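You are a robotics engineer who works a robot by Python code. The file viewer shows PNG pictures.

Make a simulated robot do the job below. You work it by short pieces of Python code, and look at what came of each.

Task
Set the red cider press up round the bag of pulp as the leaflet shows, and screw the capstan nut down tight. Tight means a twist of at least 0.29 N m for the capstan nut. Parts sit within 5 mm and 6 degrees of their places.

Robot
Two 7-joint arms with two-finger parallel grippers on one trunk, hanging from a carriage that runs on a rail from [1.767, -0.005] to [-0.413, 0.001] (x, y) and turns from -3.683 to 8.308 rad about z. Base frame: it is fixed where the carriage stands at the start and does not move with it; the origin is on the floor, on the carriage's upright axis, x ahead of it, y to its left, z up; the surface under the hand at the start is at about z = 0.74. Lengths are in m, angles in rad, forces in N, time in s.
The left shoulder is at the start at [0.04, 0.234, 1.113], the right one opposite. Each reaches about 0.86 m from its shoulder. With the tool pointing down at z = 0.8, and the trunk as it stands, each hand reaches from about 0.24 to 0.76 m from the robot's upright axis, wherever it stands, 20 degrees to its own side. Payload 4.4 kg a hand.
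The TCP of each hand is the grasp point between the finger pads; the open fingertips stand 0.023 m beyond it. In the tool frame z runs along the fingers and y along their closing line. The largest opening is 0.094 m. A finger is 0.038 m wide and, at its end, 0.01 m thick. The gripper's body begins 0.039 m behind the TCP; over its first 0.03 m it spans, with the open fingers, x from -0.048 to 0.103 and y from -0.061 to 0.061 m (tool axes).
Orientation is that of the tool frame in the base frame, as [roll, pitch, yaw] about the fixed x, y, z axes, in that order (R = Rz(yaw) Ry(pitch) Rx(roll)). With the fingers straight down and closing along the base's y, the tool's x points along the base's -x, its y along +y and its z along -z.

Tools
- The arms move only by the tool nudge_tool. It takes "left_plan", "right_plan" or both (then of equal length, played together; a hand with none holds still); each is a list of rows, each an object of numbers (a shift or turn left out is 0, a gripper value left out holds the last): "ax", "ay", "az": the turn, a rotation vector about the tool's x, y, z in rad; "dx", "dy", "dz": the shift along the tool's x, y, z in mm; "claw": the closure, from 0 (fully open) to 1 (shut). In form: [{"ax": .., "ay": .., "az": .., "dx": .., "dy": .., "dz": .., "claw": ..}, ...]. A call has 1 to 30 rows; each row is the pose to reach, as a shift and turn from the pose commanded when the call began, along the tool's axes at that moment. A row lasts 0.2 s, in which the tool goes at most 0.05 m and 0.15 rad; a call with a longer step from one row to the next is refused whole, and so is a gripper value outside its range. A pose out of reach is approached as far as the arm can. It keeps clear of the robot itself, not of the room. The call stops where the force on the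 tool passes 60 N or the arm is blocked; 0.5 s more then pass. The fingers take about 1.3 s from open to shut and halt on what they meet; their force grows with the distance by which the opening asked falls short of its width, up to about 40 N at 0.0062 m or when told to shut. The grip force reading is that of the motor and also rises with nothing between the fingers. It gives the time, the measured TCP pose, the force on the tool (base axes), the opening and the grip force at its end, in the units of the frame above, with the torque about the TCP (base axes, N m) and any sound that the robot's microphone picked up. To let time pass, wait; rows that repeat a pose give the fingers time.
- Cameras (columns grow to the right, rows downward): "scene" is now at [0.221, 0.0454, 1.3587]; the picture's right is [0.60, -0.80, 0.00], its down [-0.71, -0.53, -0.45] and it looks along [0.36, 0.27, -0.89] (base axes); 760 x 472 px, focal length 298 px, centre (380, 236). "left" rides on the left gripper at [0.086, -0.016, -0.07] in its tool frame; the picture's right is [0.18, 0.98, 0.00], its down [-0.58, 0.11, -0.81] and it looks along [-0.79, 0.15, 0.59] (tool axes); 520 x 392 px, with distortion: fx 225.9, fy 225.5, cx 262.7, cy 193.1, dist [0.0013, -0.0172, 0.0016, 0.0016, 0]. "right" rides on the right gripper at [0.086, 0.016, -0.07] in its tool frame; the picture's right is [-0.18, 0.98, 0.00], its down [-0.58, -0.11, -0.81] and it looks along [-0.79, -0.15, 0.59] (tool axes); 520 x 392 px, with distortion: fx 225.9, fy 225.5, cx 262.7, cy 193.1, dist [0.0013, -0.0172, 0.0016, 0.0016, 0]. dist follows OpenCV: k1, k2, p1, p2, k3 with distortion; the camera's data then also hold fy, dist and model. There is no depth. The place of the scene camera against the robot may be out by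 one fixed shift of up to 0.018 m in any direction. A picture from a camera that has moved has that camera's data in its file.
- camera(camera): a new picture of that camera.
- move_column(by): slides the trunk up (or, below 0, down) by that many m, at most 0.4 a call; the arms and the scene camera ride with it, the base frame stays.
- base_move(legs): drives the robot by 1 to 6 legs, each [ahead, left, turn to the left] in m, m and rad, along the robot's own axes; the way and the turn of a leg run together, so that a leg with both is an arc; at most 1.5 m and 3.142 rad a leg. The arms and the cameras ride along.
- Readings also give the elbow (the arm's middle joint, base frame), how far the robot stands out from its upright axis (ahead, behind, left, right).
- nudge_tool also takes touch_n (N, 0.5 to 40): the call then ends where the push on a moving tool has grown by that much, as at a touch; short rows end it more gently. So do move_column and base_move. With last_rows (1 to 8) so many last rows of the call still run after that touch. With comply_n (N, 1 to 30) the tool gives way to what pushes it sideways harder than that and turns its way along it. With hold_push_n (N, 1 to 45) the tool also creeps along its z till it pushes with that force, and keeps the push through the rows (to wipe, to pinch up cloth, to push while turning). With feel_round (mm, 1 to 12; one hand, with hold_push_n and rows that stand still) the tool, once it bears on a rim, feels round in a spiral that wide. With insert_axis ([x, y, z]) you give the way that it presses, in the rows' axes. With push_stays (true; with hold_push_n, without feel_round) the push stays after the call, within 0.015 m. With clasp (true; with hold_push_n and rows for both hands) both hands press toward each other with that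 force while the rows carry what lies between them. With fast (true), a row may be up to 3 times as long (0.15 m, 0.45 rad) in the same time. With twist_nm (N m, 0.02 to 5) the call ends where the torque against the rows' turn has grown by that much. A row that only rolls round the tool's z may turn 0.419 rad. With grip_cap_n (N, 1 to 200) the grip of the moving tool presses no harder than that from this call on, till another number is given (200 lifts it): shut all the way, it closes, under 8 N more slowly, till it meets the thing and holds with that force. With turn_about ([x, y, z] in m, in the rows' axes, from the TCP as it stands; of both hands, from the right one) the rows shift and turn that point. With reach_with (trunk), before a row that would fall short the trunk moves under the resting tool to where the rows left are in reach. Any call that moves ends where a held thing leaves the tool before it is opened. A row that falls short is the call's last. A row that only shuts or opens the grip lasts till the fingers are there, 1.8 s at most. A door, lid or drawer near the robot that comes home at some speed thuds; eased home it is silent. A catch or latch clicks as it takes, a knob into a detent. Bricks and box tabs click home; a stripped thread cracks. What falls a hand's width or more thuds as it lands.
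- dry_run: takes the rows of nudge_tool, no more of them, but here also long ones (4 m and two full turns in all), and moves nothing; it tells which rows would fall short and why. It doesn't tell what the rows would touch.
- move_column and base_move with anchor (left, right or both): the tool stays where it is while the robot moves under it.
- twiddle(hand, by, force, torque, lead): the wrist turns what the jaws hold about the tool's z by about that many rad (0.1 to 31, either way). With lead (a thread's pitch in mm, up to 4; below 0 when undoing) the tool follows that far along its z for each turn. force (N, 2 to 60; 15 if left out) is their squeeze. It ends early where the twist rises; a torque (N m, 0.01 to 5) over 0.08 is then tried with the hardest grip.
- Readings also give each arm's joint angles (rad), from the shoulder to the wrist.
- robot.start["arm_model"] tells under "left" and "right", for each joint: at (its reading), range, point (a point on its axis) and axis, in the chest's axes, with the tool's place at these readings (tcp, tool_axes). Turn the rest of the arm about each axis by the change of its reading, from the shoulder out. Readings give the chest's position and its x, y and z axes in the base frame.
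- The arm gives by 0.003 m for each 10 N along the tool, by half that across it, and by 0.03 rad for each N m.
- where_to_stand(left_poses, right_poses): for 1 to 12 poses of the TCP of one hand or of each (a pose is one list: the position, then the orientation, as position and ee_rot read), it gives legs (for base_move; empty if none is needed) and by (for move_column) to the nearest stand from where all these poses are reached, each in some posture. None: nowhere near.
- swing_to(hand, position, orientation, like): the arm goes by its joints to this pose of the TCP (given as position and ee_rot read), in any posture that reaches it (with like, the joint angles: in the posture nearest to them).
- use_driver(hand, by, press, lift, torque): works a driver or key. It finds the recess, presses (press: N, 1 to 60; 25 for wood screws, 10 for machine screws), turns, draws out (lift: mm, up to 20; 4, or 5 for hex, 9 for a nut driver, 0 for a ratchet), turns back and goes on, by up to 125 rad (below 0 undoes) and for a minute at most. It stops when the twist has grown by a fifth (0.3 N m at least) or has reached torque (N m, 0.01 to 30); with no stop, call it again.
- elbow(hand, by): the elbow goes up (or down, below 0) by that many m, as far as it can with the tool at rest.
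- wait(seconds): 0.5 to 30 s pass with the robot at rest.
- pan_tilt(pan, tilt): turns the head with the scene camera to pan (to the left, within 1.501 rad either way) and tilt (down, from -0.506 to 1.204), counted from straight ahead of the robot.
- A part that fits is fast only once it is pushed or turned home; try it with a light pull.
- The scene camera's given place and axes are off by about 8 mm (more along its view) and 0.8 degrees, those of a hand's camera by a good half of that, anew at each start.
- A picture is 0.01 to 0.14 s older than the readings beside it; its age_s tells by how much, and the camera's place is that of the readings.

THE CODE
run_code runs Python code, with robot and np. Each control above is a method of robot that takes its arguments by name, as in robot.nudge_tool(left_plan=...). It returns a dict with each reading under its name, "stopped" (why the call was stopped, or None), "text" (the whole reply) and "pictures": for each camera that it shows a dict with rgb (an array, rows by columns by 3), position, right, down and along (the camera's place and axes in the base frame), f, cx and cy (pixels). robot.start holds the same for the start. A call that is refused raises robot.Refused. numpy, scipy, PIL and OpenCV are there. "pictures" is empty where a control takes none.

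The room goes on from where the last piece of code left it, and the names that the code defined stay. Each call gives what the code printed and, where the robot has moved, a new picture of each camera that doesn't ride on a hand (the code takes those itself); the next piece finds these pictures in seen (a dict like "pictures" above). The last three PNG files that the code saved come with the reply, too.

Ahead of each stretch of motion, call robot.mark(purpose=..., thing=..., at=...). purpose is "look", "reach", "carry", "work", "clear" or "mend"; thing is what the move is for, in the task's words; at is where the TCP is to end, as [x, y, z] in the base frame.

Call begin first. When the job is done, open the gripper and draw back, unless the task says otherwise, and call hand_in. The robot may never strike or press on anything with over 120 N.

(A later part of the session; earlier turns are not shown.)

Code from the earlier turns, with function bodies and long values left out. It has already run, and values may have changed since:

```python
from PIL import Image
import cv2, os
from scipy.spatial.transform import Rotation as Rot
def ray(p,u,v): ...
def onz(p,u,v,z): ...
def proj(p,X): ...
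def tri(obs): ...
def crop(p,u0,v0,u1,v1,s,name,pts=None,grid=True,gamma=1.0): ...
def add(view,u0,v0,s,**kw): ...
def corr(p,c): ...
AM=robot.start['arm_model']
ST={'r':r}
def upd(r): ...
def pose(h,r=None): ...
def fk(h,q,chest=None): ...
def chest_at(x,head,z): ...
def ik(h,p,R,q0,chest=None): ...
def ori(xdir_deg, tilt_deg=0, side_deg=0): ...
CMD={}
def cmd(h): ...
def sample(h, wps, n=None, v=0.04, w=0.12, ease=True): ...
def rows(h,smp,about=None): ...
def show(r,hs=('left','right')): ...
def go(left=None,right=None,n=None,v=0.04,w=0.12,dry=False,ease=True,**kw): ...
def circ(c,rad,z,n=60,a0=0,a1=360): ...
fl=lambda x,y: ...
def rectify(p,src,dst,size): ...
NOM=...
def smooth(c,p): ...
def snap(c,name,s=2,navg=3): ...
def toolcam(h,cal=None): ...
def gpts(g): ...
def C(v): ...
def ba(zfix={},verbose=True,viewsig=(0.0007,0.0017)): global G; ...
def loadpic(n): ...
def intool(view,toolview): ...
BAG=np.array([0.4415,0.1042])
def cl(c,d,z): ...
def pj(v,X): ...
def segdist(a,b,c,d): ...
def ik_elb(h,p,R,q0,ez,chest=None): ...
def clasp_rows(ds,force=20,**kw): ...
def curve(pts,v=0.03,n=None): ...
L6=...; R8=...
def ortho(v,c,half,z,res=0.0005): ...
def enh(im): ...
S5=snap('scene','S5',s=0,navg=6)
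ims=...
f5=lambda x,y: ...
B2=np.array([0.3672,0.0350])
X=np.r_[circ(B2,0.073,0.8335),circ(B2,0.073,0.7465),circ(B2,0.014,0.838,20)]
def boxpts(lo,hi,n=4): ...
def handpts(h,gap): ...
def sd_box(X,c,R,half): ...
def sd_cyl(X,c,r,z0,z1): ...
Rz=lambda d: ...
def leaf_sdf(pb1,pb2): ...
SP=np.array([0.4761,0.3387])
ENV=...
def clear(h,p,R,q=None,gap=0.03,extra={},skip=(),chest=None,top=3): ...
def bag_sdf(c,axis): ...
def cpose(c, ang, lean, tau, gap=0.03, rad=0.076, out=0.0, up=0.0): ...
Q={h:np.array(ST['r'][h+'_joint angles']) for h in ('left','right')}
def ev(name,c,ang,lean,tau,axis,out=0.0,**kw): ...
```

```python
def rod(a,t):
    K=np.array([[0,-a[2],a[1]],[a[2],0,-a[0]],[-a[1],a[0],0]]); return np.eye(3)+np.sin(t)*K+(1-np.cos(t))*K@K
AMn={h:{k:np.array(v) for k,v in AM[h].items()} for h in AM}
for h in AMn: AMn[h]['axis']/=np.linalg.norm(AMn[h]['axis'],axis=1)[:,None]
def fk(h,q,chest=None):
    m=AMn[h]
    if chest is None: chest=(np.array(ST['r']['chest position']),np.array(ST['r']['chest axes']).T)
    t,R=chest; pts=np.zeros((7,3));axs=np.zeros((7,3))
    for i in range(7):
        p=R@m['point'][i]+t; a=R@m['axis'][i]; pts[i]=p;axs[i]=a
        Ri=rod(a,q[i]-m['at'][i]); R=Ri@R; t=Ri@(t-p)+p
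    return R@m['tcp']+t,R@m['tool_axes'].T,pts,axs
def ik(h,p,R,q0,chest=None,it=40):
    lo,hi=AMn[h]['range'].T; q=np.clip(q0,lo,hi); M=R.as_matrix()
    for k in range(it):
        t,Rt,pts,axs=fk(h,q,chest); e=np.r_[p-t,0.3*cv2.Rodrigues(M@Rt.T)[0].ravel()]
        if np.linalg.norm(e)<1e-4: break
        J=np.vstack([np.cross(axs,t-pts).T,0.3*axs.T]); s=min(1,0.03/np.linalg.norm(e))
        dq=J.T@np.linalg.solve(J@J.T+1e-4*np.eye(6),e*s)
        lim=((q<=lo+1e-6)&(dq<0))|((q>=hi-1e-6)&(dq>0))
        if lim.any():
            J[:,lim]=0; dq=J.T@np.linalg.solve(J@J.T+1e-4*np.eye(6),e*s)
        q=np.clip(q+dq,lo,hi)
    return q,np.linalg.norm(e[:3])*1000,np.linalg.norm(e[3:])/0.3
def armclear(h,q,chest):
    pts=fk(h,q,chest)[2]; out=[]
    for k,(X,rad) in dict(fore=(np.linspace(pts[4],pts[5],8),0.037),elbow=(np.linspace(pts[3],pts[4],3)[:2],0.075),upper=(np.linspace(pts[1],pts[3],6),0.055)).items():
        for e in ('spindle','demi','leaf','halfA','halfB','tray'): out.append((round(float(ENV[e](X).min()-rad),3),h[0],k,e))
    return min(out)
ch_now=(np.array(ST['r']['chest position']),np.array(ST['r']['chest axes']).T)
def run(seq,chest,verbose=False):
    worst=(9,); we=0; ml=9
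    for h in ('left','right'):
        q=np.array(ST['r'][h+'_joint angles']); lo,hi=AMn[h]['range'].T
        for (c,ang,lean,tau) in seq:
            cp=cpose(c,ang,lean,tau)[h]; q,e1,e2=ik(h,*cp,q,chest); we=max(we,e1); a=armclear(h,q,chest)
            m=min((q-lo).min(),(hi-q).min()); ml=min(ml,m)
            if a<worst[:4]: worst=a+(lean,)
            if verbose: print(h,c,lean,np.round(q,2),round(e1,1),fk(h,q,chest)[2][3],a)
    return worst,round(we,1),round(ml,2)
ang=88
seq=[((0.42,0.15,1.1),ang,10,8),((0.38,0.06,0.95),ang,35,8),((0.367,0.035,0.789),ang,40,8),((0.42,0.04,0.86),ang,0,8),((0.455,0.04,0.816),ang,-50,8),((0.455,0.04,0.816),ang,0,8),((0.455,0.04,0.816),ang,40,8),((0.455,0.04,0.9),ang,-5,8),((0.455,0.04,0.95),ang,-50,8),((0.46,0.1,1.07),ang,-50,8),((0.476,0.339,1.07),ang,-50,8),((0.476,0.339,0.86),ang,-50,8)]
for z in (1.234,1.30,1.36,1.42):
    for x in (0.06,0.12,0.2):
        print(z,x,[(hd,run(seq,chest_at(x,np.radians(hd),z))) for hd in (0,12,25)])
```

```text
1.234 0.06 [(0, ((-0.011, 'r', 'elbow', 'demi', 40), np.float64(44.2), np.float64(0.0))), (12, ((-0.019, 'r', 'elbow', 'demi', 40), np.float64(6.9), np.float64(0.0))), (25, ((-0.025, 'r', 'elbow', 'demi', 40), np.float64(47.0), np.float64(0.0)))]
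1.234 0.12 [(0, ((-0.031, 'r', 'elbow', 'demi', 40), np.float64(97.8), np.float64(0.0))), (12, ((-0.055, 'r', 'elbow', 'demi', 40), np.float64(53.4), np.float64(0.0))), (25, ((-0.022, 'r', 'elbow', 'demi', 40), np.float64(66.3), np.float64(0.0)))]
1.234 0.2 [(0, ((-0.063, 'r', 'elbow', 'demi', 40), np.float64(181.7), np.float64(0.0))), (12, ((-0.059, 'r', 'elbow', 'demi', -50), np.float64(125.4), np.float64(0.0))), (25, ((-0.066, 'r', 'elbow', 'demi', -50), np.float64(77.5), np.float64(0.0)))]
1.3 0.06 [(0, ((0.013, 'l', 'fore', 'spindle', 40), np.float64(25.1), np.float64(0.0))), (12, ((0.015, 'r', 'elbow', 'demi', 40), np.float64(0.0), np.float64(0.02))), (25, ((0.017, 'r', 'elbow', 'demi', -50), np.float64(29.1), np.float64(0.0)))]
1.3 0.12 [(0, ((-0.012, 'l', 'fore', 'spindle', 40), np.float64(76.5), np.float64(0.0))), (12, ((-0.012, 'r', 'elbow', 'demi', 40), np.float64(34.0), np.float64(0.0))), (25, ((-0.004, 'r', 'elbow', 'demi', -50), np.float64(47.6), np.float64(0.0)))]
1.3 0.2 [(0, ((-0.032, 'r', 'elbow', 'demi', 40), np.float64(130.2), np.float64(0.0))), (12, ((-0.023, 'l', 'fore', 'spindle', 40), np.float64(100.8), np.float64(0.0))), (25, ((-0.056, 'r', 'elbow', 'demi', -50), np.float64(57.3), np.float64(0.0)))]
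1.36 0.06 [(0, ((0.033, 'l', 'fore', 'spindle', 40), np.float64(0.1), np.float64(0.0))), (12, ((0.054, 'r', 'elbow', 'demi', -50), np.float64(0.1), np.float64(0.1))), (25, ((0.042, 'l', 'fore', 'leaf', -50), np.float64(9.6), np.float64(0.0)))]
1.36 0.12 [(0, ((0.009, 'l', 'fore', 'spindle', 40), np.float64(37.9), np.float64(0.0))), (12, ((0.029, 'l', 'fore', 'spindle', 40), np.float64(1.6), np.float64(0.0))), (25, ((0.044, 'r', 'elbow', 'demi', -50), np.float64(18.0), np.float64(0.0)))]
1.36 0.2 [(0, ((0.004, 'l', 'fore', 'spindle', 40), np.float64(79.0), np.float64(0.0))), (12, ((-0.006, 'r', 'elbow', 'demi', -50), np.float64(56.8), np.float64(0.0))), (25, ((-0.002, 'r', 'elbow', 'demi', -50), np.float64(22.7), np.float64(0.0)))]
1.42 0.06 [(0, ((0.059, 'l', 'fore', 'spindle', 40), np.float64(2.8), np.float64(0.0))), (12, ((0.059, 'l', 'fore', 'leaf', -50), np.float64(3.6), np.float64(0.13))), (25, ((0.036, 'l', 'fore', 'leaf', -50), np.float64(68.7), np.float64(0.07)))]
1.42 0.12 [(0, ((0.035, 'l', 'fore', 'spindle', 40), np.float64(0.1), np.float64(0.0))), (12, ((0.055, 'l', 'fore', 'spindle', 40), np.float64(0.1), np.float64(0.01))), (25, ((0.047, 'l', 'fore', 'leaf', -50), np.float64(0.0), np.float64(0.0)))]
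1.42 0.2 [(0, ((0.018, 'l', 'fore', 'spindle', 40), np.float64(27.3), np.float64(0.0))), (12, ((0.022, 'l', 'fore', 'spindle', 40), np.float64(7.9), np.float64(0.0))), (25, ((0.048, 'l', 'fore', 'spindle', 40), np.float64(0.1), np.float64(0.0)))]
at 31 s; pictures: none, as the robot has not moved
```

```python
ang=87; GAP=0.036
P1=np.array([0.3675,0.0345,0.797]); D1=np.array([0.434,0.036,0.816]); P2=np.array([0.454,0.036,0.816])
seq=[((0.42,0.15,1.1),ang,15,8),((0.40,0.05,0.93),ang,44,8),(P1,ang,44,8),((0.41,0.036,0.85),ang,0,8),(D1,ang,-46,8),(D1,ang,0,8),(P2,ang,45,8),((0.455,0.04,0.87),ang,0,8),((0.455,0.04,0.92),ang,-45,8),((0.46,0.12,1.08),ang,-45,8),((0.476,0.339,1.08),ang,-45,8),((0.476,0.339,0.872),ang,-45,8)]
for z in (1.36,1.39,1.42):
    for x in (0.06,0.09,0.12):
        print(z,x,[(hd,run(seq,chest_at(x,np.radians(hd),z))) for hd in (6,11.6)])
run(seq,chest_at(0.06,0.203,1.37),True)
for c,lean,bc,ax in ((P1,44,(0.3675,0.0345,0.789),(0,0,1)),(D1,-46,D1+[0.008,0,0],(1,0,0)),(P2,45,D1+[0.008,0,0],(1,0,0)),((0.476,0.339,0.872),-45,(0.476,0.339,0.86),(0,0,1))):
    cp=cpose(c,ang,lean,8,out=0.004)
    for h in cp: print(h,lean,clear(h,*cp[h],gap=GAP,extra={'bag':bag_sdf(np.array(bc),ax)},top=4))
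```

```text
1.36 0.06 [(6, ((0.043, 'l', 'fore', 'spindle', 44), np.float64(0.1), np.float64(0.08))), (11.6, ((0.054, 'r', 'elbow', 'demi', 44), np.float64(0.1), np.float64(0.1)))]
1.36 0.09 [(6, ((0.029, 'l', 'fore', 'spindle', 44), np.float64(0.1), np.float64(0.0))), (11.6, ((0.038, 'r', 'elbow', 'demi', -46), np.float64(0.1), np.float64(0.0)))]
1.36 0.12 [(6, ((0.016, 'l', 'fore', 'spindle', 44), np.float64(24.0), np.float64(0.0))), (11.6, ((0.025, 'r', 'elbow', 'demi', -46), np.float64(5.5), np.float64(0.0)))]
1.39 0.06 [(6, ((0.056, 'l', 'fore', 'spindle', 44), np.float64(0.1), np.float64(0.1))), (11.6, ((0.06, 'l', 'fore', 'leaf', -46), np.float64(0.1), np.float64(0.15)))]
1.39 0.09 [(6, ((0.042, 'l', 'fore', 'spindle', 44), np.float64(0.1), np.float64(0.06))), (11.6, ((0.053, 'l', 'fore', 'spindle', 44), np.float64(0.1), np.float64(0.06)))]
1.39 0.12 [(6, ((0.029, 'l', 'fore', 'spindle', 44), np.float64(5.4), np.float64(0.0))), (11.6, ((0.039, 'l', 'fore', 'spindle', 44), np.float64(0.1), np.float64(0.0)))]
1.42 0.06 [(6, ((-0.01, 'l', 'fore', 'halfA', -45), np.float64(356.4), np.float64(0.0))), (11.6, ((0.059, 'l', 'fore', 'leaf', -46), np.float64(34.3), np.float64(0.16)))]
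1.42 0.09 [(6, ((0.057, 'l', 'fore', 'spindle', 44), np.float64(0.1), np.float64(0.07))), (11.6, ((0.062, 'l', 'fore', 'leaf', -46), np.float64(0.1), np.float64(0.11)))]
1.42 0.12 [(6, ((0.043, 'l', 'fore', 'spindle', 44), np.float64(0.1), np.float64(0.05))), (11.6, ((0.053, 'l', 'fore', 'spindle', 44), np.float64(0.1), np.float64(0.02)))]
left (0.42, 0.15, 1.1) 15 [ 1.39  0.77 -1.63  2.    1.67 -1.49 -0.6 ] 0.0 [0.2821 0.5296 1.3157] (0.24, 'l', 'fore', 'spindle')
left (0.4, 0.05, 0.93) 44 [ 1.09  0.34 -1.76  1.4   1.84 -1.57 -0.72] 0.0 [0.3457 0.3951 1.1964] (0.09, 'l', 'fore', 'spindle')
left [0.3675 0.0345 0.797 ] 44 [ 0.88  0.19 -1.83  1.06  1.74 -1.44 -0.91] 0.0 [0.321  0.3355 1.1267] (0.06, 'l', 'fore', 'spindle')
left (0.41, 0.036, 0.85) 0 [ 1.03  0.44 -1.91  1.72  1.   -1.01 -0.34] 0.0 [0.3159 0.4274 1.1816] (0.097, 'l', 'fore', 'spindle')
left [0.434 0.036 0.816] -46 [ 0.7   0.51 -1.83  1.71 -0.31 -0.93  0.17] 0.0 [0.2291 0.4342 1.1033] (0.061, 'l', 'fore', 'leaf')
left [0.434 0.036 0.816] 0 [ 1.04  0.37 -1.97  1.55  1.07 -0.9  -0.42] 0.0 [0.3284 0.4037 1.1773] (0.078, 'l', 'fore', 'spindle')
left [0.454 0.036 0.816] 45 [ 0.95 -0.04 -1.87  0.56  1.88 -1.58 -1.18] 0.0 [0.3526 0.2542 1.1452] (0.083, 'l', 'elbow', 'spindle')
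left (0.455, 0.04, 0.87) 0 [ 1.18  0.38 -2.    1.64  1.17 -0.93 -0.4 ] 0.0 [0.3486 0.4141 1.2216] (0.099, 'l', 'fore', 'spindle')
left (0.455, 0.04, 0.92) -45 [ 1.    0.55 -1.96  1.99 -0.07 -1.09  0.17] 0.0 [0.2855 0.4616 1.179 ] (0.135, 'l', 'fore', 'leaf')
left (0.46, 0.12, 1.08) -45 [ 1.34  0.86 -1.91  2.35  0.28 -1.09  0.  ] 0.0 [0.2521 0.5477 1.2995] (0.221, 'l', 'fore', 'spindle')
left (0.476, 0.339, 1.08) -45 [ 1.6   1.3  -2.11  2.07  0.65 -0.44 -0.55] 0.0 [0.103  0.6097 1.3571] (0.227, 'l', 'fore', 'spindle')
left (0.476, 0.339, 0.872) -45 [ 0.83  1.05 -1.68  1.61 -0.13 -0.25 -0.02] 0.0 [0.1414 0.5715 1.2227] (0.127, 'l', 'fore', 'halfA')
right (0.42, 0.15, 1.1) 15 [ 1.34  0.48 -1.6   2.07  1.53 -1.34  0.28] 0.0 [ 0.5056 -0.2955  1.2884] (0.206, 'r', 'elbow', 'demi')
right (0.4, 0.05, 0.93) 44 [ 0.97  0.65 -1.67  1.72  1.83 -1.26 -0.34] 0.0 [ 0.4422 -0.3664  1.1892] (0.084, 'r', 'elbow', 'demi')
right [0.3675 0.0345 0.797 ] 44 [ 0.77  0.54 -1.73  1.42  1.76 -1.14 -0.57] 0.0 [ 0.4072 -0.3384  1.126 ] (0.059, 'r', 'elbow', 'demi')
right (0.41, 0.036, 0.85) 0 [ 0.9   0.67 -1.85  1.94  0.75 -1.06  0.21] 0.0 [ 0.4236 -0.3781  1.1705] (0.069, 'r', 'elbow', 'demi')
right [0.434 0.036 0.816] -46 [ 0.67  0.56 -1.94  1.83 -0.31 -1.41  0.57] 0.1 [ 0.3763 -0.3505  1.1022] (0.06, 'r', 'elbow', 'demi')
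right [0.434 0.036 0.816] 0 [ 0.91  0.63 -1.89  1.79  0.79 -0.95  0.15] 0.0 [ 0.4286 -0.3628  1.1661] (0.068, 'r', 'elbow', 'demi')
right [0.454 0.036 0.816] 45 [ 0.91  0.46 -1.76  1.17  1.95 -1.26 -0.75] 0.0 [ 0.4398 -0.3044  1.1503] (0.085, 'r', 'elbow', 'demi')
right (0.455, 0.04, 0.87) 0 [ 1.09  0.64 -1.96  1.89  0.9  -0.97  0.18] 0.0 [ 0.457  -0.363   1.2128] (0.101, 'r', 'elbow', 'demi')
right (0.455, 0.04, 0.92) -45 [ 0.97  0.59 -2.06  2.13 -0.09 -1.56  0.58] 0.0 [ 0.4385 -0.3514  1.1726] (0.082, 'r', 'elbow', 'demi')
right (0.46, 0.12, 1.08) -45 [ 1.16  0.42 -1.78  2.34  0.3  -1.89  0.46] 0.0 [ 0.4871 -0.2776  1.2217] (0.157, 'r', 'elbow', 'demi')
right (0.476, 0.339, 1.08) -45 [ 1.16 -0.12 -1.68  1.68  0.39 -1.79  0.36] 0.0 [ 0.4605 -0.0787  1.2211] (0.227, 'r', 'fore', 'spindle')
right (0.476, 0.339, 0.872) -45 [ 0.89 -0.19 -1.91  1.2   0.17 -1.39  0.48] 0.0 [ 0.3945 -0.0677  1.1333] (0.115, 'r', 'fore', 'leaf')
left 44 [(0.011, 'cam', 'tray'), (0.015, 'hold', 'bag'), (0.017, 'rail', 'bag'), (0.018, 'box', 'bag')]
right 44 [(0.004, 'fing', 'b1'), (0.015, 'hold', 'bag'), (0.017, 'rail', 'bag'), (0.018, 'box', 'bag')]
left -46 [(0.011, 'cam', 'tray'), (0.015, 'hold', 'bag'), (0.017, 'box', 'bag'), (0.019, 'rail', 'bag')]
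right -46 [(0.016, 'hold', 'bag'), (0.016, 'rail', 'bag'), (0.017, 'box', 'bag'), (0.02, 'fing', 'b1')]
left 45 [(0.018, 'rail', 'bag'), (0.019, 'box', 'bag'), (0.019, 'hold', 'bag'), (0.026, 'body', 'bag')]
right 45 [(0.017, 'hold', 'bag'), (0.019, 'rail', 'bag'), (0.02, 'box', 'bag'), (0.021, 'fing', 'b1')]
left -45 [(0.016, 'fing', 'tray'), (0.017, 'hold', 'bag'), (0.018, 'rail', 'bag'), (0.019, 'box', 'bag')]
right -45 [(0.016, 'fing', 'tray'), (0.017, 'hold', 'bag'), (0.018, 'rail', 'bag'), (0.019, 'box', 'bag')]
at 31 s; pictures: none, as the robot has not moved
```

```python
def check(S,gap=0.036,extra={},skip=(),step=1):
    for h in S:
        q=np.array(ST['r'][h+'_joint angles']); res=[]; lo,hi=AMn[h]['range'].T; ml=9; we=0
        for i,(p,R,c) in enumerate(S[h]):
            q,e1,e2=ik(h,p,R,q); ml=min(ml,(q-lo).min(),(hi-q).min()); we=max(we,e1)
            res+= [a+(i,) for a in clear(h,p,R,q,gap=gap,extra=extra,skip=skip,top=4)]
        seen_=set(); out=[]
        for a in sorted(res):
            if a[1:3] not in seen_: seen_.add(a[1:3]); out.append(a)
        print(h,'min',out[:5],'limit margin %.2f err %.1f'%(ml,we),'q',np.round(q,2),'elb',fk(h,q)[2][3])
robot.mark(purpose="mend",thing="bag of pulp",at=list(cpose(P1,ang,44,8)['right'][0]))
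r=upd(robot.move_column(by=0.137,anchor='both')); show(r)
r=upd(robot.base_move(legs=[[-0.0588,0.0121,0.0]])); show(r); CMD.clear()
CL=1-GAP/0.094
a=cpose((0.41,0.12,1.06),ang,22,8,out=0.0); b=cpose((0.385,0.04,0.96),ang,40,8,out=0.01); c=cpose(P1+[0,0,0.075],ang,44,8,out=0.01)
wl=[(*a['left'],CL),(*b['left'],CL),(*c['left'],CL)]; wr=[(*a['right'],CL),(*b['right'],CL),(*c['right'],CL)]
S=go(left=wl,right=wr,dry=True); check(S,extra={'bag':bag_sdf(np.array([0.3675,0.0345,0.789]),(0,0,1))})
```

```text
t 33.8 stopped: None | chest [0.1212, 0.0009, 1.3676] [0.1186, 0.0001, 0.203]
  left [0.4817 0.3951 1.0969] xdir 84.9 z [-0.007 -0.097 -0.995] F [0.7, -0.1, 0.9] T [0.0, 0.02, -0.02] gap 0.094 0.0 
     q [1.342, 1.141, -1.62, 2.032, 1.45, -1.326, -0.97] elb [0.2196, 0.5945, 1.3247]
  right [0.4718 0.2828 1.0971] xdir -94.8 z [ 0.01   0.094 -0.995] F [0.2, -0.3, 0.1] T [0.0, 0.0, -0.03] gap 0.0938 0.0 
     q [1.407, -0.19, -1.714, 1.457, 1.384, -1.354, 0.396] elb [0.5361, -0.0471, 1.304]
t 35.2 stopped: None | chest [0.0603, 0.0, 1.3684] [0.0601, -0.0008, 0.209]
  left [0.4221 0.3964 1.0968] xdir 84.9 z [-0.007 -0.097 -0.995] F [0.6, 0.1, 0.5] T [-0.01, -0.01, -0.01] gap 0.094 0.0 
     q [1.344, 1.143, -1.62, 2.033, 1.452, -1.326, -0.97] elb [0.1616, 0.5959, 1.3257]
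  right [0.4112 0.2828 1.0976] xdir -94.8 z [ 0.01   0.094 -0.995] F [0.2, -0.1, 0.0] T [-0.01, 0.01, -0.02] gap 0.0938 0.0 
     q [1.408, -0.19, -1.712, 1.457, 1.384, -1.356, 0.396] elb [0.4743, -0.0492, 1.3041]
15 every row is in reach
left min [(0.057, 'hold', 'bag', 14), (0.06, 'body', 'tray', 14), (0.061, 'rail', 'bag', 14), (0.062, 'fore', 'spindle', 14), (0.066, 'fing', 'spindle', 2)] limit margin 0.47 err 0.1 q [ 0.99  0.32 -1.79  1.36  1.76 -1.49 -0.74] elb [0.3281 0.3858 1.1616]
right min [(0.057, 'hold', 'bag', 14), (0.061, 'elbow', 'demi', 14), (0.061, 'rail', 'bag', 14), (0.072, 'body', 'bag', 14), (0.092, 'fing', 'spindle', 0)] limit margin 0.26 err 0.1 q [ 0.91  0.67 -1.78  1.69  1.79 -1.14 -0.42] elb [ 0.4283 -0.3748  1.1719]
at 35 s; pictures: scene
```

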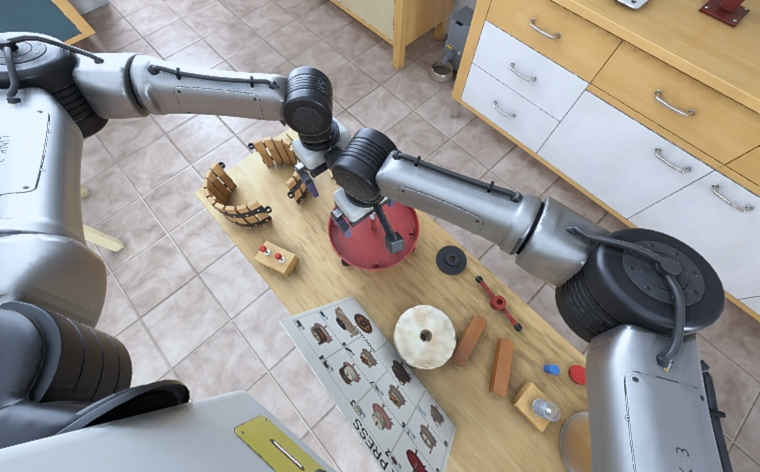

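```python
r=go(left=wl,right=wr)
L7=snap('left','L7',s=0); R9=snap('right','R9',s=0)
B2=np.array([0.3675,0.0345])
X=np.r_[circ(B2,0.073,0.8335),circ(B2,0.073,0.7475),circ(B2,0.014,0.838,20),circ(SP,0.128,0.830,200)]
crop(L7,100,0,520,260,3,'a.png',pts=pj('L7',X))
crop(R9,0,0,420,260,3,'b.png',pts=pj('R9',X))
```

```text
t 38.6 stopped: None | chest [0.0601, 0.0004, 1.3667] [0.0598, -0.0008, 0.209]
  left [0.3847 0.1398 0.887 ] xdir 92.7 z [-0.694 -0.103 -0.713] F [-0.3, -0.2, 0.5] T [0.01, 0.01, 0.01] gap 0.0361 0.0 
     q [0.988, 0.321, -1.785, 1.372, 1.761, -1.494, -0.733] elb [0.3263, 0.3849, 1.1598]
  right [ 0.3729 -0.0728  0.8868] xdir -98.7 z [-0.678  0.179 -0.713] F [0.2, 0.4, -0.4] T [0.03, -0.02, -0.04] gap 0.0362 0.1 
     q [0.906, 0.674, -1.765, 1.7, 1.777, -1.14, -0.412] elb [0.4279, -0.377, 1.1699]
   ["left joints allow a turn about the tool's z of: [2.269, -3.84]", "right joints allow a turn about the tool's z of: [3.84, -2.618]"]
at 39 s; pictures: scene, a.png, b.png
```

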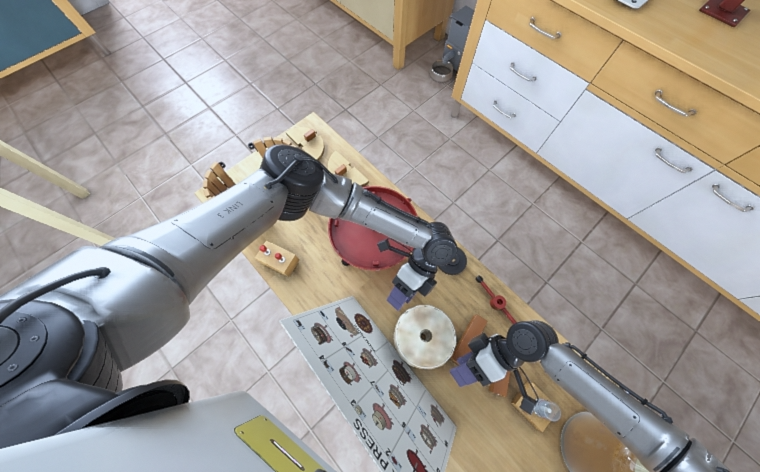

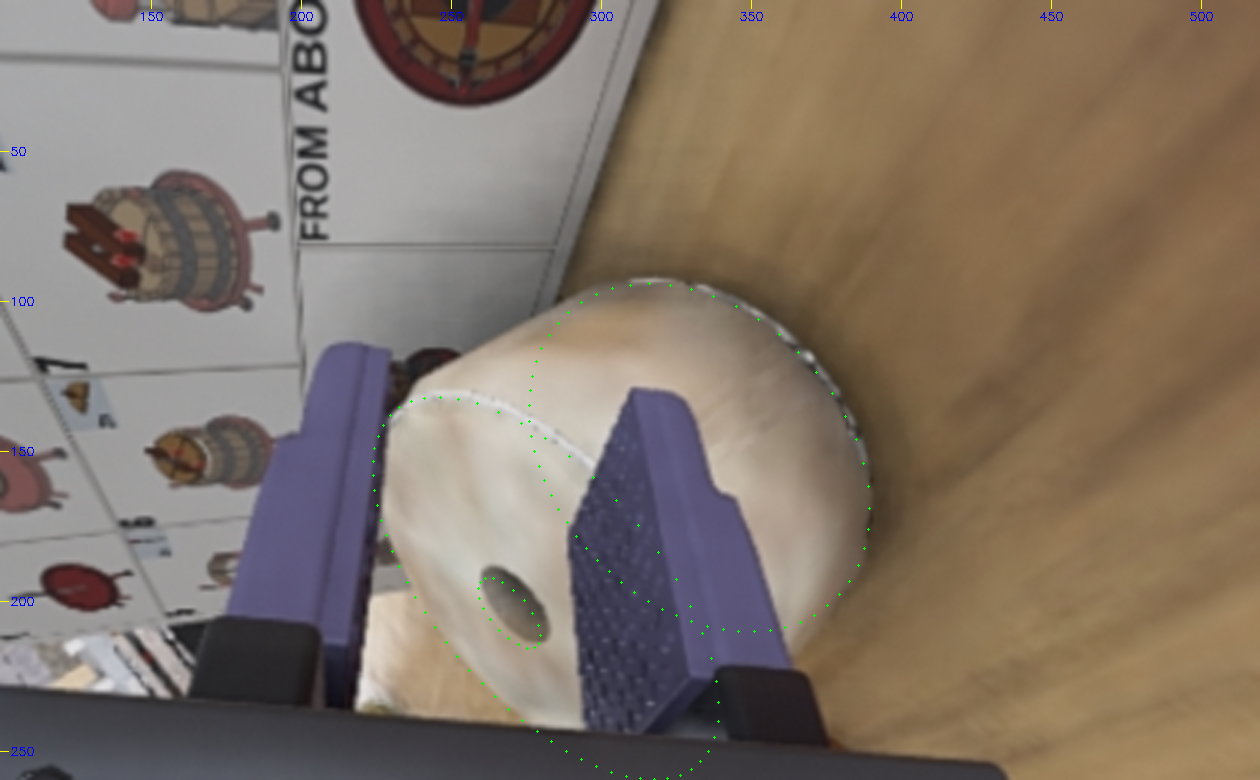

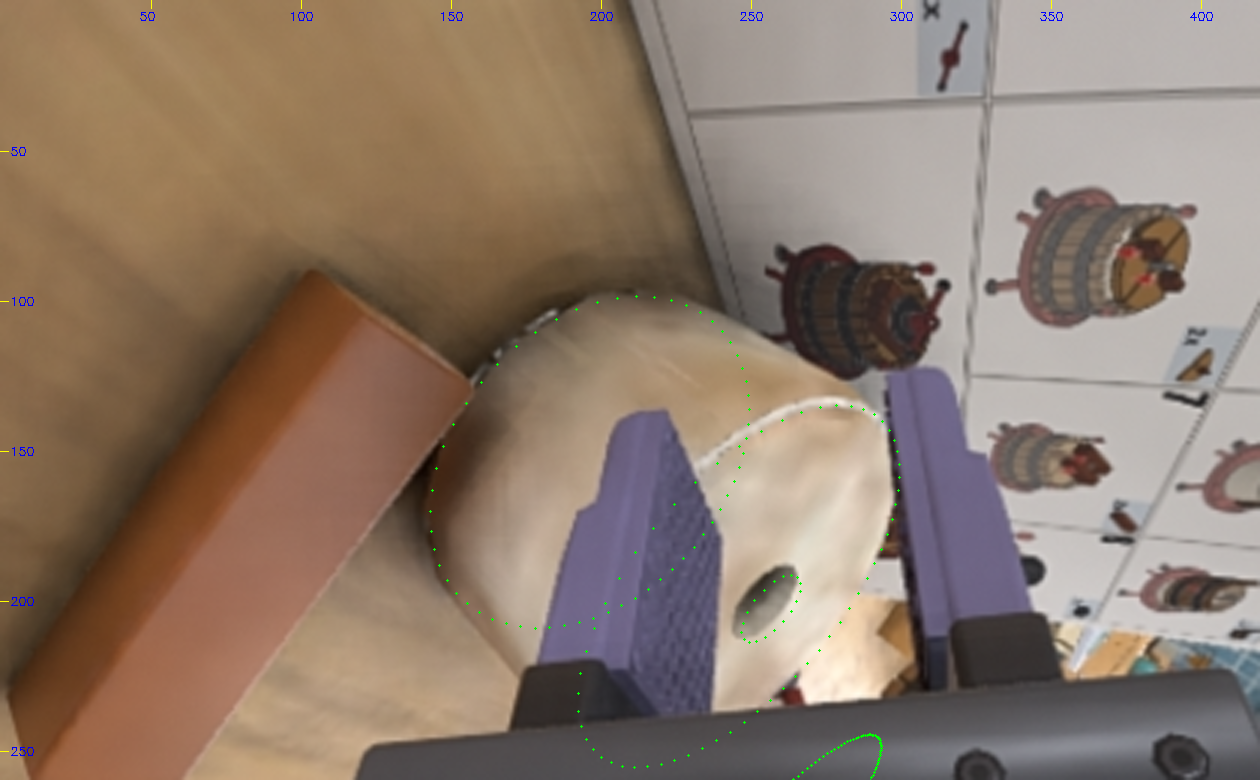

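```python
X,e=tri([(C('L7'),100+515/3-.5,604/3-.5),(C('R9'),765/3-.5,603/3-.5)]); print(X,e, onz(C('R9'),475/3-.5,383/3-.5,0.769))
P1=np.r_[X[:2],0.797]
cp=cpose(P1,ang,44,8,out=0.003); cm=cpose(P1+[0,0,0.03],ang,44,8,out=0.006)
RC={h:cp[h][1] for h in cp}
def hw(r=None):
    r=r or ST['r']; tot=np.zeros(3); mid=(pose('left')[0]+pose('right')[0])/2; T=np.zeros(3)
    for h in ('left','right'):
        p,R=pose(h,r); F=np.array(r[h+'_ft_force']); Tq=np.array(r[h+'_ft_torque']); tip=R.apply([-0.0183,0,0.0222])
        Tt=R.inv().apply(Tq-np.cross(tip,F)); Ft=R.inv().apply(F)
        print(' ',h,'tip',p+tip,'F tool',np.round(Ft,1),'T at tip',np.round(Tt,2),'cop y %.1f mm'%(-1000*Tt[2]/Ft[0] if abs(Ft[0])>3 else 0))
        tot+=F; T+=Tq+np.cross(p+tip*0-mid,F)
    print('  sumF',tot,'sumT about mid',T,'mid',mid)
def clasp_move(steps,force=30,c=None,**kw):
    # steps: list of (shift of point c, world rotation about c)
    pl_,pr_=pose('left')[0],pose('right')[0]; M=(pl_+pr_)/2; c=M if c is None else np.array(c)
    ta=RC['right'].inv().apply(M-pr_); pl={}
    for h in ('left','right'):
        rows_=[]
        for d,Rw in steps:
            s=RC[h].inv().apply(c+d+Rw.apply(M-c)-M)*1000; a=RC[h].inv().apply(Rw.as_rotvec())
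            rows_.append(dict(zip(('dx','dy','dz','ax','ay','az'),map(float,np.r_[s,a]))))
        pl[h+'_plan']=rows_
    r=upd(robot.nudge_tool(**pl,clasp=True,hold_push_n=force,turn_about=[float(x) for x in ta],**kw)); CMD.clear()
    if not r['stopped']:
        for h in RC: RC[h]=steps[-1][1]*RC[h]
    show(r); hw(); return r
I=Rot.identity()
r=go(left=[(*cm['left'],None),(*cp['left'],None)],right=[(*cm['right'],None),(*cp['right'],None)],n=7,touch_n=8)
if not r['stopped']:
    r=clasp_move([(np.zeros(3),I)]*8,force=32)
L8=snap('left','L8',s=2); R10=snap('right','R10',s=2)
```

```text
[0.3671 0.0355 0.8342] [array([0.2, 0.1]), array([ 0.2, -0.1])] [ 0.3841 -0.0535  0.769 ]
t 42.0 stopped: None | chest [0.0605, -0.0006, 1.368] [0.0598, -0.0008, 0.209]
  left [0.3841 0.1332 0.812 ] xdir 92.7 z [-0.694 -0.103 -0.713] F [-0.2, 0.5, 0.4] T [0.01, 0.03, 0.0] gap 0.0361 0.0 
     q [0.869, 0.204, -1.792, 1.077, 1.707, -1.456, -0.895] elb [0.3147, 0.3386, 1.1227]
  right [ 0.3749 -0.0649  0.8104] xdir -98.7 z [-0.676  0.18  -0.714] F [-0.6, 0.3, -0.5] T [0.0, 0.01, 0.03] gap 0.0362 0.1 
     q [0.799, 0.55, -1.772, 1.429, 1.784, -1.1, -0.571] elb [0.4128, -0.3388, 1.1296]
   ["left joints allow a turn about the tool's z of: [2.094, -4.014]", "right joints allow a turn about the tool's z of: [3.84, -2.443]"]
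t 43.8 stopped: None | chest [0.0608, -0.001, 1.368] [0.0598, -0.0008, 0.209]
  left [0.3863 0.1284 0.8122] xdir 91.7 z [-0.694 -0.091 -0.714] F [-1.6, 29.7, 5.2] T [-0.28, 0.05, -0.7] gap 0.0372 2.9 
     q [0.867, 0.19, -1.791, 1.066, 1.698, -1.468, -0.906] elb [0.3178, 0.3361, 1.1222]
  right [ 0.3771 -0.0626  0.8095] xdir -98.2 z [-0.678  0.165 -0.716] F [0.4, -33.9, 5.1] T [0.13, 0.0, 0.29] gap 0.037 3.6 
     q [0.801, 0.534, -1.77, 1.414, 1.778, -1.117, -0.565] elb [0.4174, -0.3326, 1.126]
   ["left joints allow a turn about the tool's z of: [2.094, -3.84]", "right joints allow a turn about the tool's z of: [3.665, -2.443]"]
  left tip [0.3714 0.1082 0.7982] F tool [29.1 -6.2 -5.3] T at tip [-0.01 -0.27  0.58] cop y -19.8 mm
  right tip [ 0.3647 -0.0409  0.7953] F tool [32.9  1.9 -9.5] T at tip [-0.   -0.45 -0.26] cop y 7.9 mm
  sumF [-1.2 -4.2 10.3] sumT about mid [-0.2263  0.0468  0.0736] mid [0.3817 0.0329 0.8109]
at 44 s; pictures: scene, L8.png, R10.png
```

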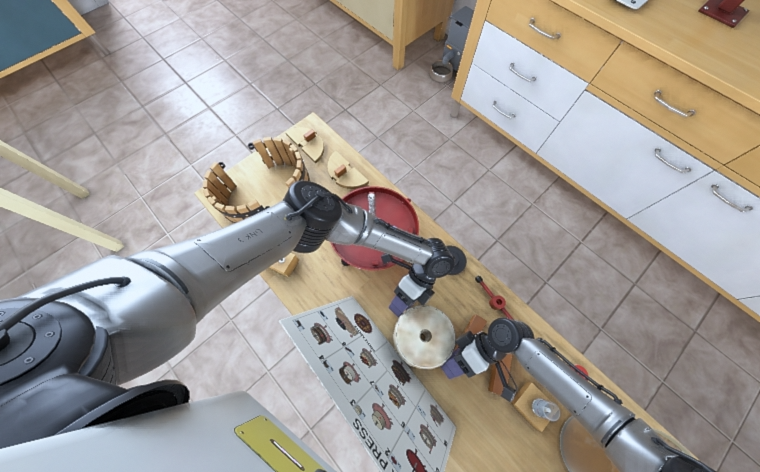

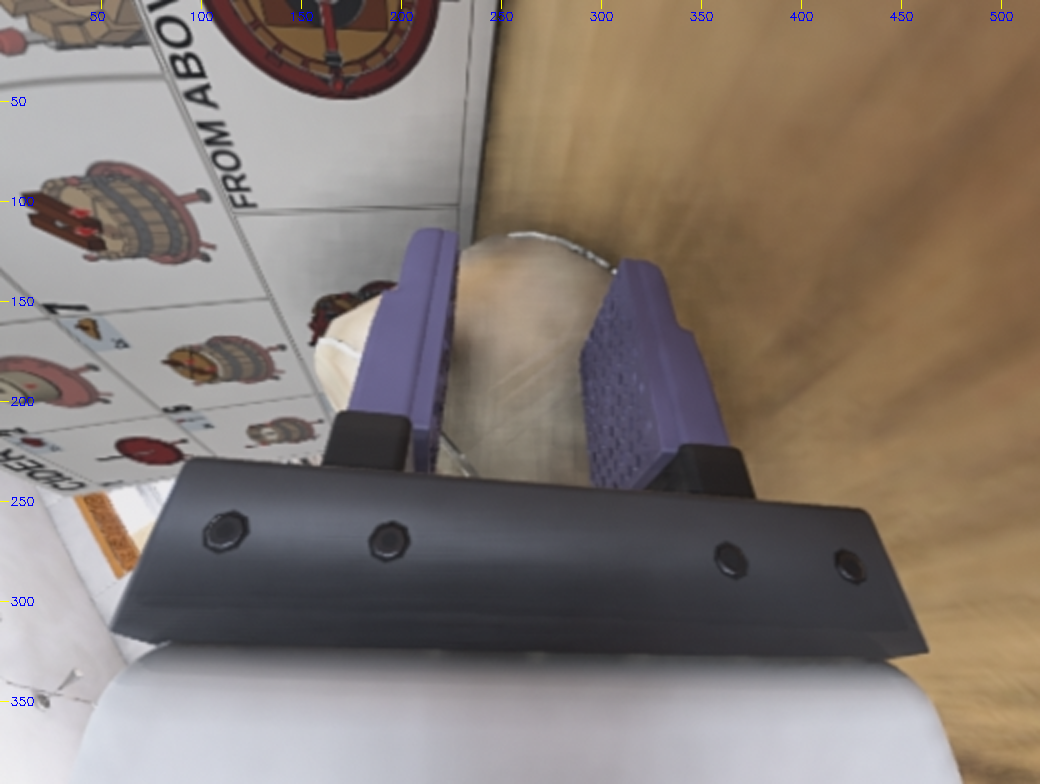

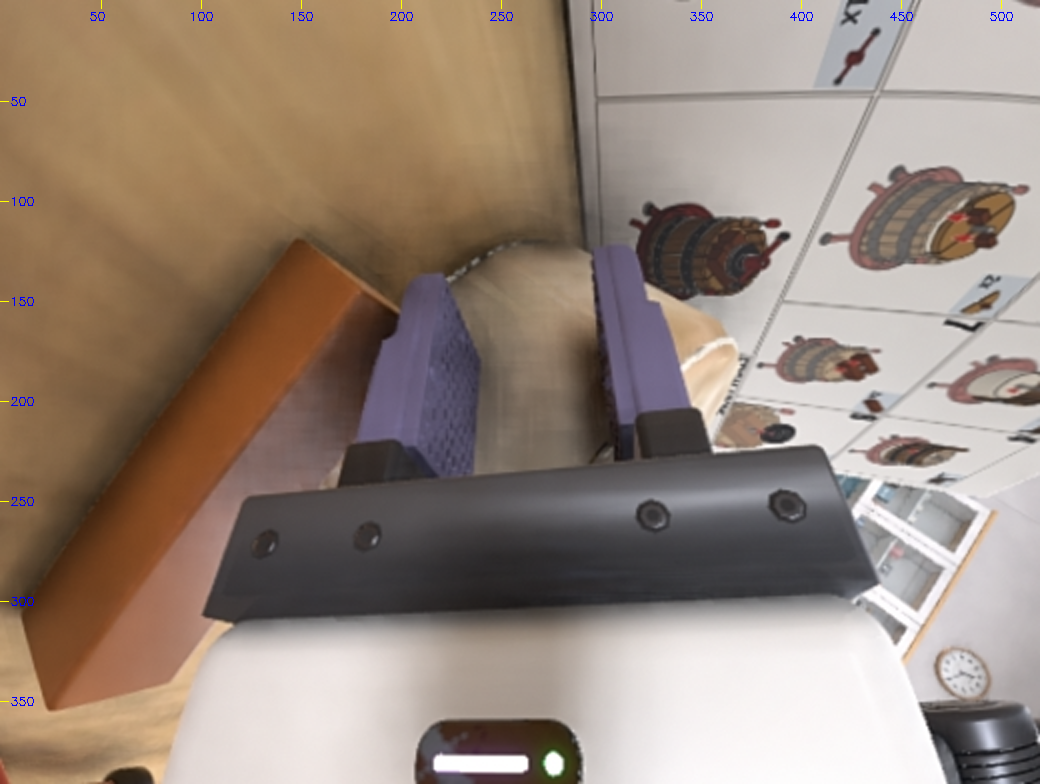

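```python
def clasp_roll(az,force=32,n=5):
    pl_,pr_=pose('left')[0],pose('right')[0]; M=(pl_+pr_)/2
    ta=RC['right'].inv().apply(M-pr_); pl={}
    for h in ('left','right'):
        p,R=pose(h); c=p+R.apply([-0.0183,0,0.015]); rows_=[]
        for k in range(n):
            a=np.array([0,0,az.get(h,0)*min(1,(k+1)/2)]); Rw=Rot.from_rotvec(RC[h].apply(a))
            s=RC[h].inv().apply(c+Rw.apply(M-c)-M)*1000
            rows_.append(dict(zip(('dx','dy','dz','ax','ay','az'),map(float,np.r_[s,a]))))
        pl[h+'_plan']=rows_
    r=upd(robot.nudge_tool(**pl,clasp=True,hold_push_n=force,turn_about=[float(x) for x in ta])); CMD.clear()
    for h in RC: RC[h]=RC[h]*Rot.from_rotvec([0,0,az.get(h,0)])
    show(r); hw(); return r
r=clasp_roll({'left':0.04,'right':-0.008},force=34)
```

```text
t 45.1 stopped: None | chest [0.0599, -0.0009, 1.3682] [0.0598, -0.0008, 0.209]
  left [0.3865 0.128  0.8114] xdir 89.7 z [-0.698 -0.085 -0.711] F [0.7, 33.9, 0.8] T [-0.27, 0.1, -0.71] gap 0.0367 1.6 
     q [0.866, 0.187, -1.789, 1.061, 1.695, -1.473, -0.948] elb [0.3189, 0.333, 1.1189]
  right [ 0.3772 -0.0625  0.8095] xdir -97.8 z [-0.681  0.159 -0.715] F [-0.5, -36.4, 5.5] T [0.14, -0.08, 0.39] gap 0.0371 4.1 
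     q [0.803, 0.532, -1.77, 1.41, 1.778, -1.121, -0.567] elb [0.4129, -0.3346, 1.1258]
   ["left joints allow a turn about the tool's z of: [2.094, -4.014]", "right joints allow a turn about the tool's z of: [3.665, -2.443]"]
  left tip [0.3709 0.108  0.7979] F tool [33.5 -3.1 -3.9] T at tip [ 0.12 -0.38  0.63] cop y -18.7 mm
  right tip [ 0.3646 -0.0409  0.7953] F tool [35.5  2.9 -9.4] T at tip [ 0.09 -0.45 -0.33] cop y 9.4 mm
  sumF [ 0.2 -2.5  6.3] sumT about mid [-0.6445  0.043  -0.1074] mid [0.3819 0.0328 0.8105]
at 45 s; pictures: scene
```

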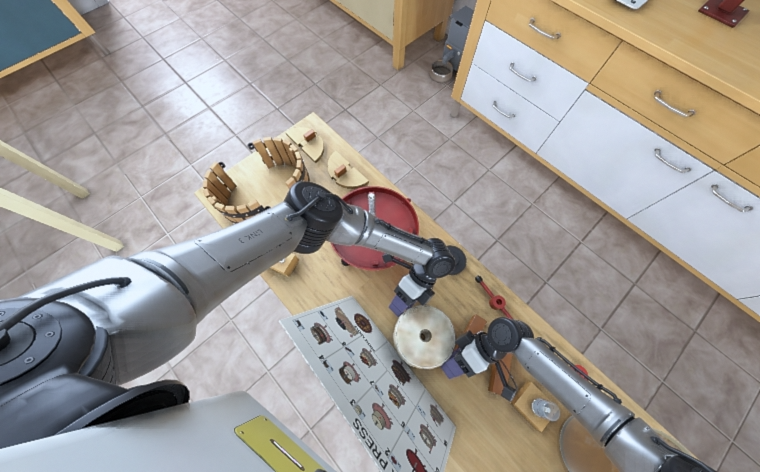

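```python
r=clasp_roll({'left':0.055,'right':-0.01},force=34,n=4)
```

```text
t 46.2 stopped: None | chest [0.06, -0.0009, 1.3682] [0.0598, -0.0008, 0.209]
  left [0.3877 0.1282 0.8105] xdir 88.6 z [-0.691 -0.081 -0.718] F [2.5, 31.5, 0.9] T [0.49, -0.11, -0.2] gap 0.0368 2.9 
     q [0.866, 0.187, -1.789, 1.066, 1.684, -1.47, -0.963] elb [0.3189, 0.333, 1.1189]
  right [ 0.3772 -0.0625  0.8094] xdir -97.8 z [-0.68   0.161 -0.716] F [-0.9, -36.2, 5.5] T [-0.09, -0.1, 0.27] gap 0.037 4.3 
     q [0.801, 0.532, -1.768, 1.41, 1.778, -1.121, -0.571] elb [0.4147, -0.3374, 1.1281]
   ["left joints allow a turn about the tool's z of: [1.92, -4.014]", "right joints allow a turn about the tool's z of: [3.665, -2.443]"]
  left tip [0.3719 0.1083 0.797 ] F tool [31.1 -2.3 -4.9] T at tip [-0.12 -0.1  -0.23] cop y 7.3 mm
  right tip [ 0.3646 -0.0409  0.7952] F tool [35.3  3.2 -9.1] T at tip [ 0.16 -0.37 -0.09] cop y 2.5 mm
  sumF [ 1.6 -4.7  6.4] sumT about mid [-0.0758 -0.184   0.1012] mid [0.3824 0.0329 0.8099]
at 46 s; pictures: scene
```

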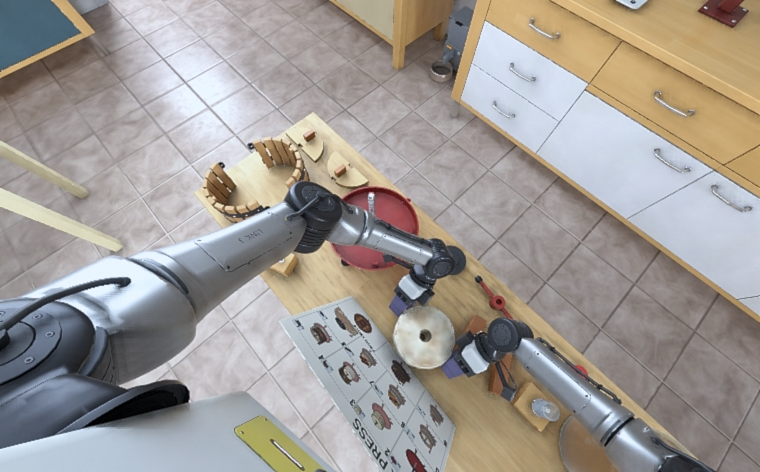

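```python
def tips(): return np.mean([pose(h)[0]+pose(h)[1].apply([-0.0183,0,0.0222]) for h in ('left','right')],0)
robot.mark(purpose="mend",thing="bag of pulp",at=[0.418,-0.06,0.83])
ds=curve([(0.004,0.001,0.02),(0.03,0.002,0.056)],v=0.008)
r=clasp_move([(d,I) for d in ds],force=36); print(len(ds),tips())
L9=snap('left','L9',s=2); R11=snap('right','R11',s=2)
```

```text
t 49.0 stopped: None | chest [0.0612, -0.0009, 1.3685] [0.0598, -0.0008, 0.209]
  left [0.4137 0.131  0.8645] xdir 87.9 z [-0.689 -0.071 -0.722] F [2.0, 36.2, -9.3] T [0.42, -0.27, -0.49] gap 0.0359 0.0 
     q [0.946, 0.22, -1.744, 1.162, 1.709, -1.552, -0.913] elb [0.3364, 0.3512, 1.1479]
  right [ 0.4051 -0.0576  0.8605] xdir -96.8 z [-0.684  0.155 -0.713] F [-2.3, -36.3, -4.8] T [0.06, -0.06, 0.55] gap 0.0361 0.0 
     q [0.881, 0.574, -1.728, 1.499, 1.805, -1.21, -0.529] elb [0.4308, -0.3459, 1.1539]
   ["left joints allow a turn about the tool's z of: [2.094, -4.014]", "right joints allow a turn about the tool's z of: [3.84, -2.443]"]
  left tip [0.3977 0.1113 0.8509] F tool [37.2  3.5  2.8] T at tip [-0.11 -0.21  0.15] cop y -4.0 mm
  right tip [ 0.3921 -0.0361  0.8465] F tool [36.6 -2.2 -0.6] T at tip [-0.05 -0.46 -0.48] cop y 13.2 mm
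  sumF [ -0.3  -0.1 -14.1] sumT about mid [-0.0894 -0.302  -0.0337] mid [0.4094 0.0367 0.8625]
12 [0.3949 0.0376 0.8487]
at 49 s; pictures: scene, L9.png, R11.png
```

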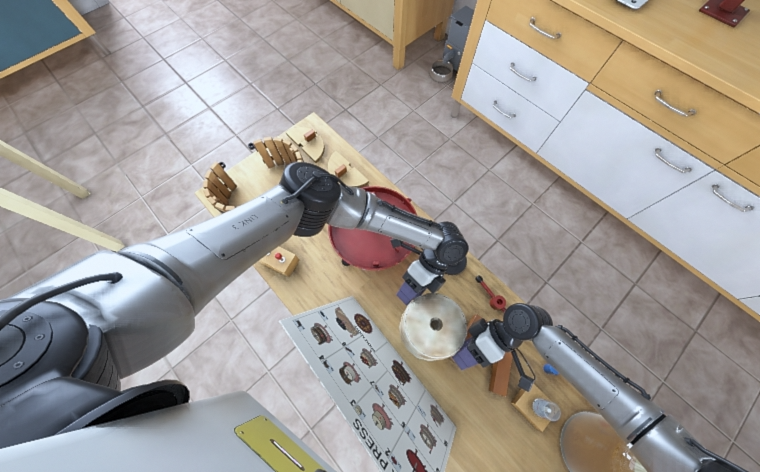

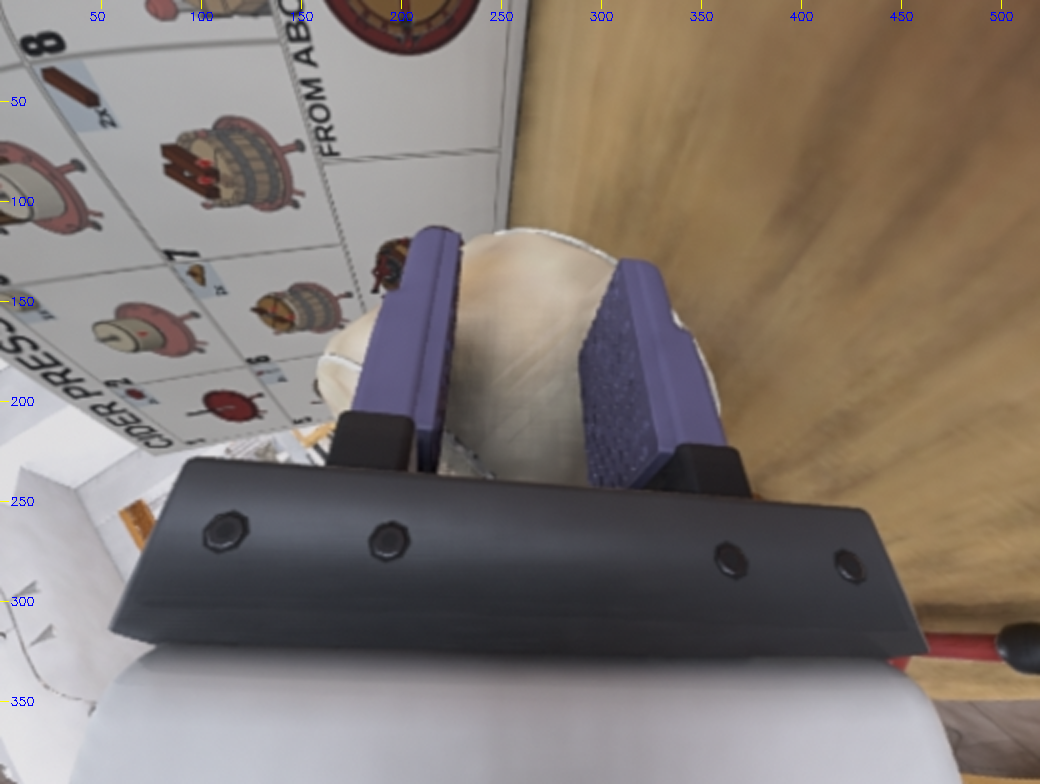

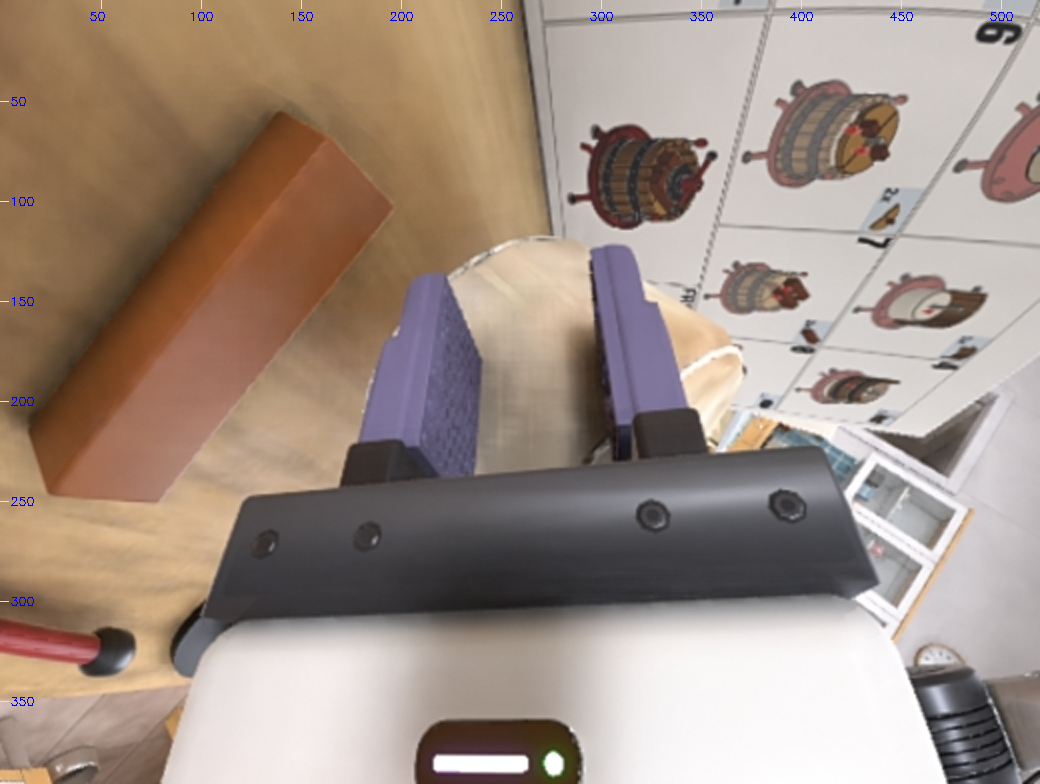

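```python
av=np.array([np.cos(np.radians(ang)),np.sin(np.radians(ang)),0])
def ease(n):
    sp=np.ones(n); sp[0]=sp[-1]=0.3; sp[1]=sp[-2]=0.7; return np.cumsum(sp)/sp.sum()
def tumble(deg,d,n,force=36,**kw):
    return clasp_move([(np.array(d)*k,Rot.from_rotvec(av*np.radians(deg)*k)) for k in ease(n)],force=force,c=tips(),**kw)
r=tumble(-45,(0.028,-0.001,0.002),16); print(tips())
L10=snap('left','L10',s=2); R12=snap('right','R12',s=2)
```

```text
t 52.7 stopped: None | chest [0.0612, -0.0009, 1.3685] [0.0598, -0.0008, 0.209]
  left [0.4291 0.1303 0.8736] xdir 80.7 z [ 0.013 -0.103 -0.995] F [1.8, 36.7, -8.1] T [0.53, -0.09, -0.61] gap 0.0368 2.2 
     q [0.977, 0.429, -1.803, 1.696, 0.956, -1.11, -0.494] elb [0.3085, 0.4222, 1.1667]
  right [ 0.4194 -0.0586  0.8688] xdir -91.2 z [ 0.014  0.107 -0.994] F [-2.5, -36.5, -6.8] T [-0.36, 0.09, 0.73] gap 0.0368 0.6 
     q [0.93, 0.651, -1.848, 1.911, 0.778, -1.079, 0.161] elb [0.4328, -0.3734, 1.169]
   ["left joints allow a turn about the tool's z of: [2.967, -4.538]", "right joints allow a turn about the tool's z of: [4.189, -3.84]"]
  left tip [0.4264 0.11   0.8533] F tool [37.1 -4.3  4.3] T at tip [-0.04 -0.38  0.54] cop y -14.7 mm
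  right tip [ 0.4201 -0.038   0.8487] F tool [37.1  1.8  2.8] T at tip [-0.12 -0.52 -0.69] cop y 18.6 mm
  sumF [ -0.7   0.2 -14.9] sumT about mid [-0.1285  0.0166  0.0689] mid [0.4243 0.0358 0.8712]
[0.4233 0.036  0.851 ]
at 53 s; pictures: scene, L10.png, R12.png
```

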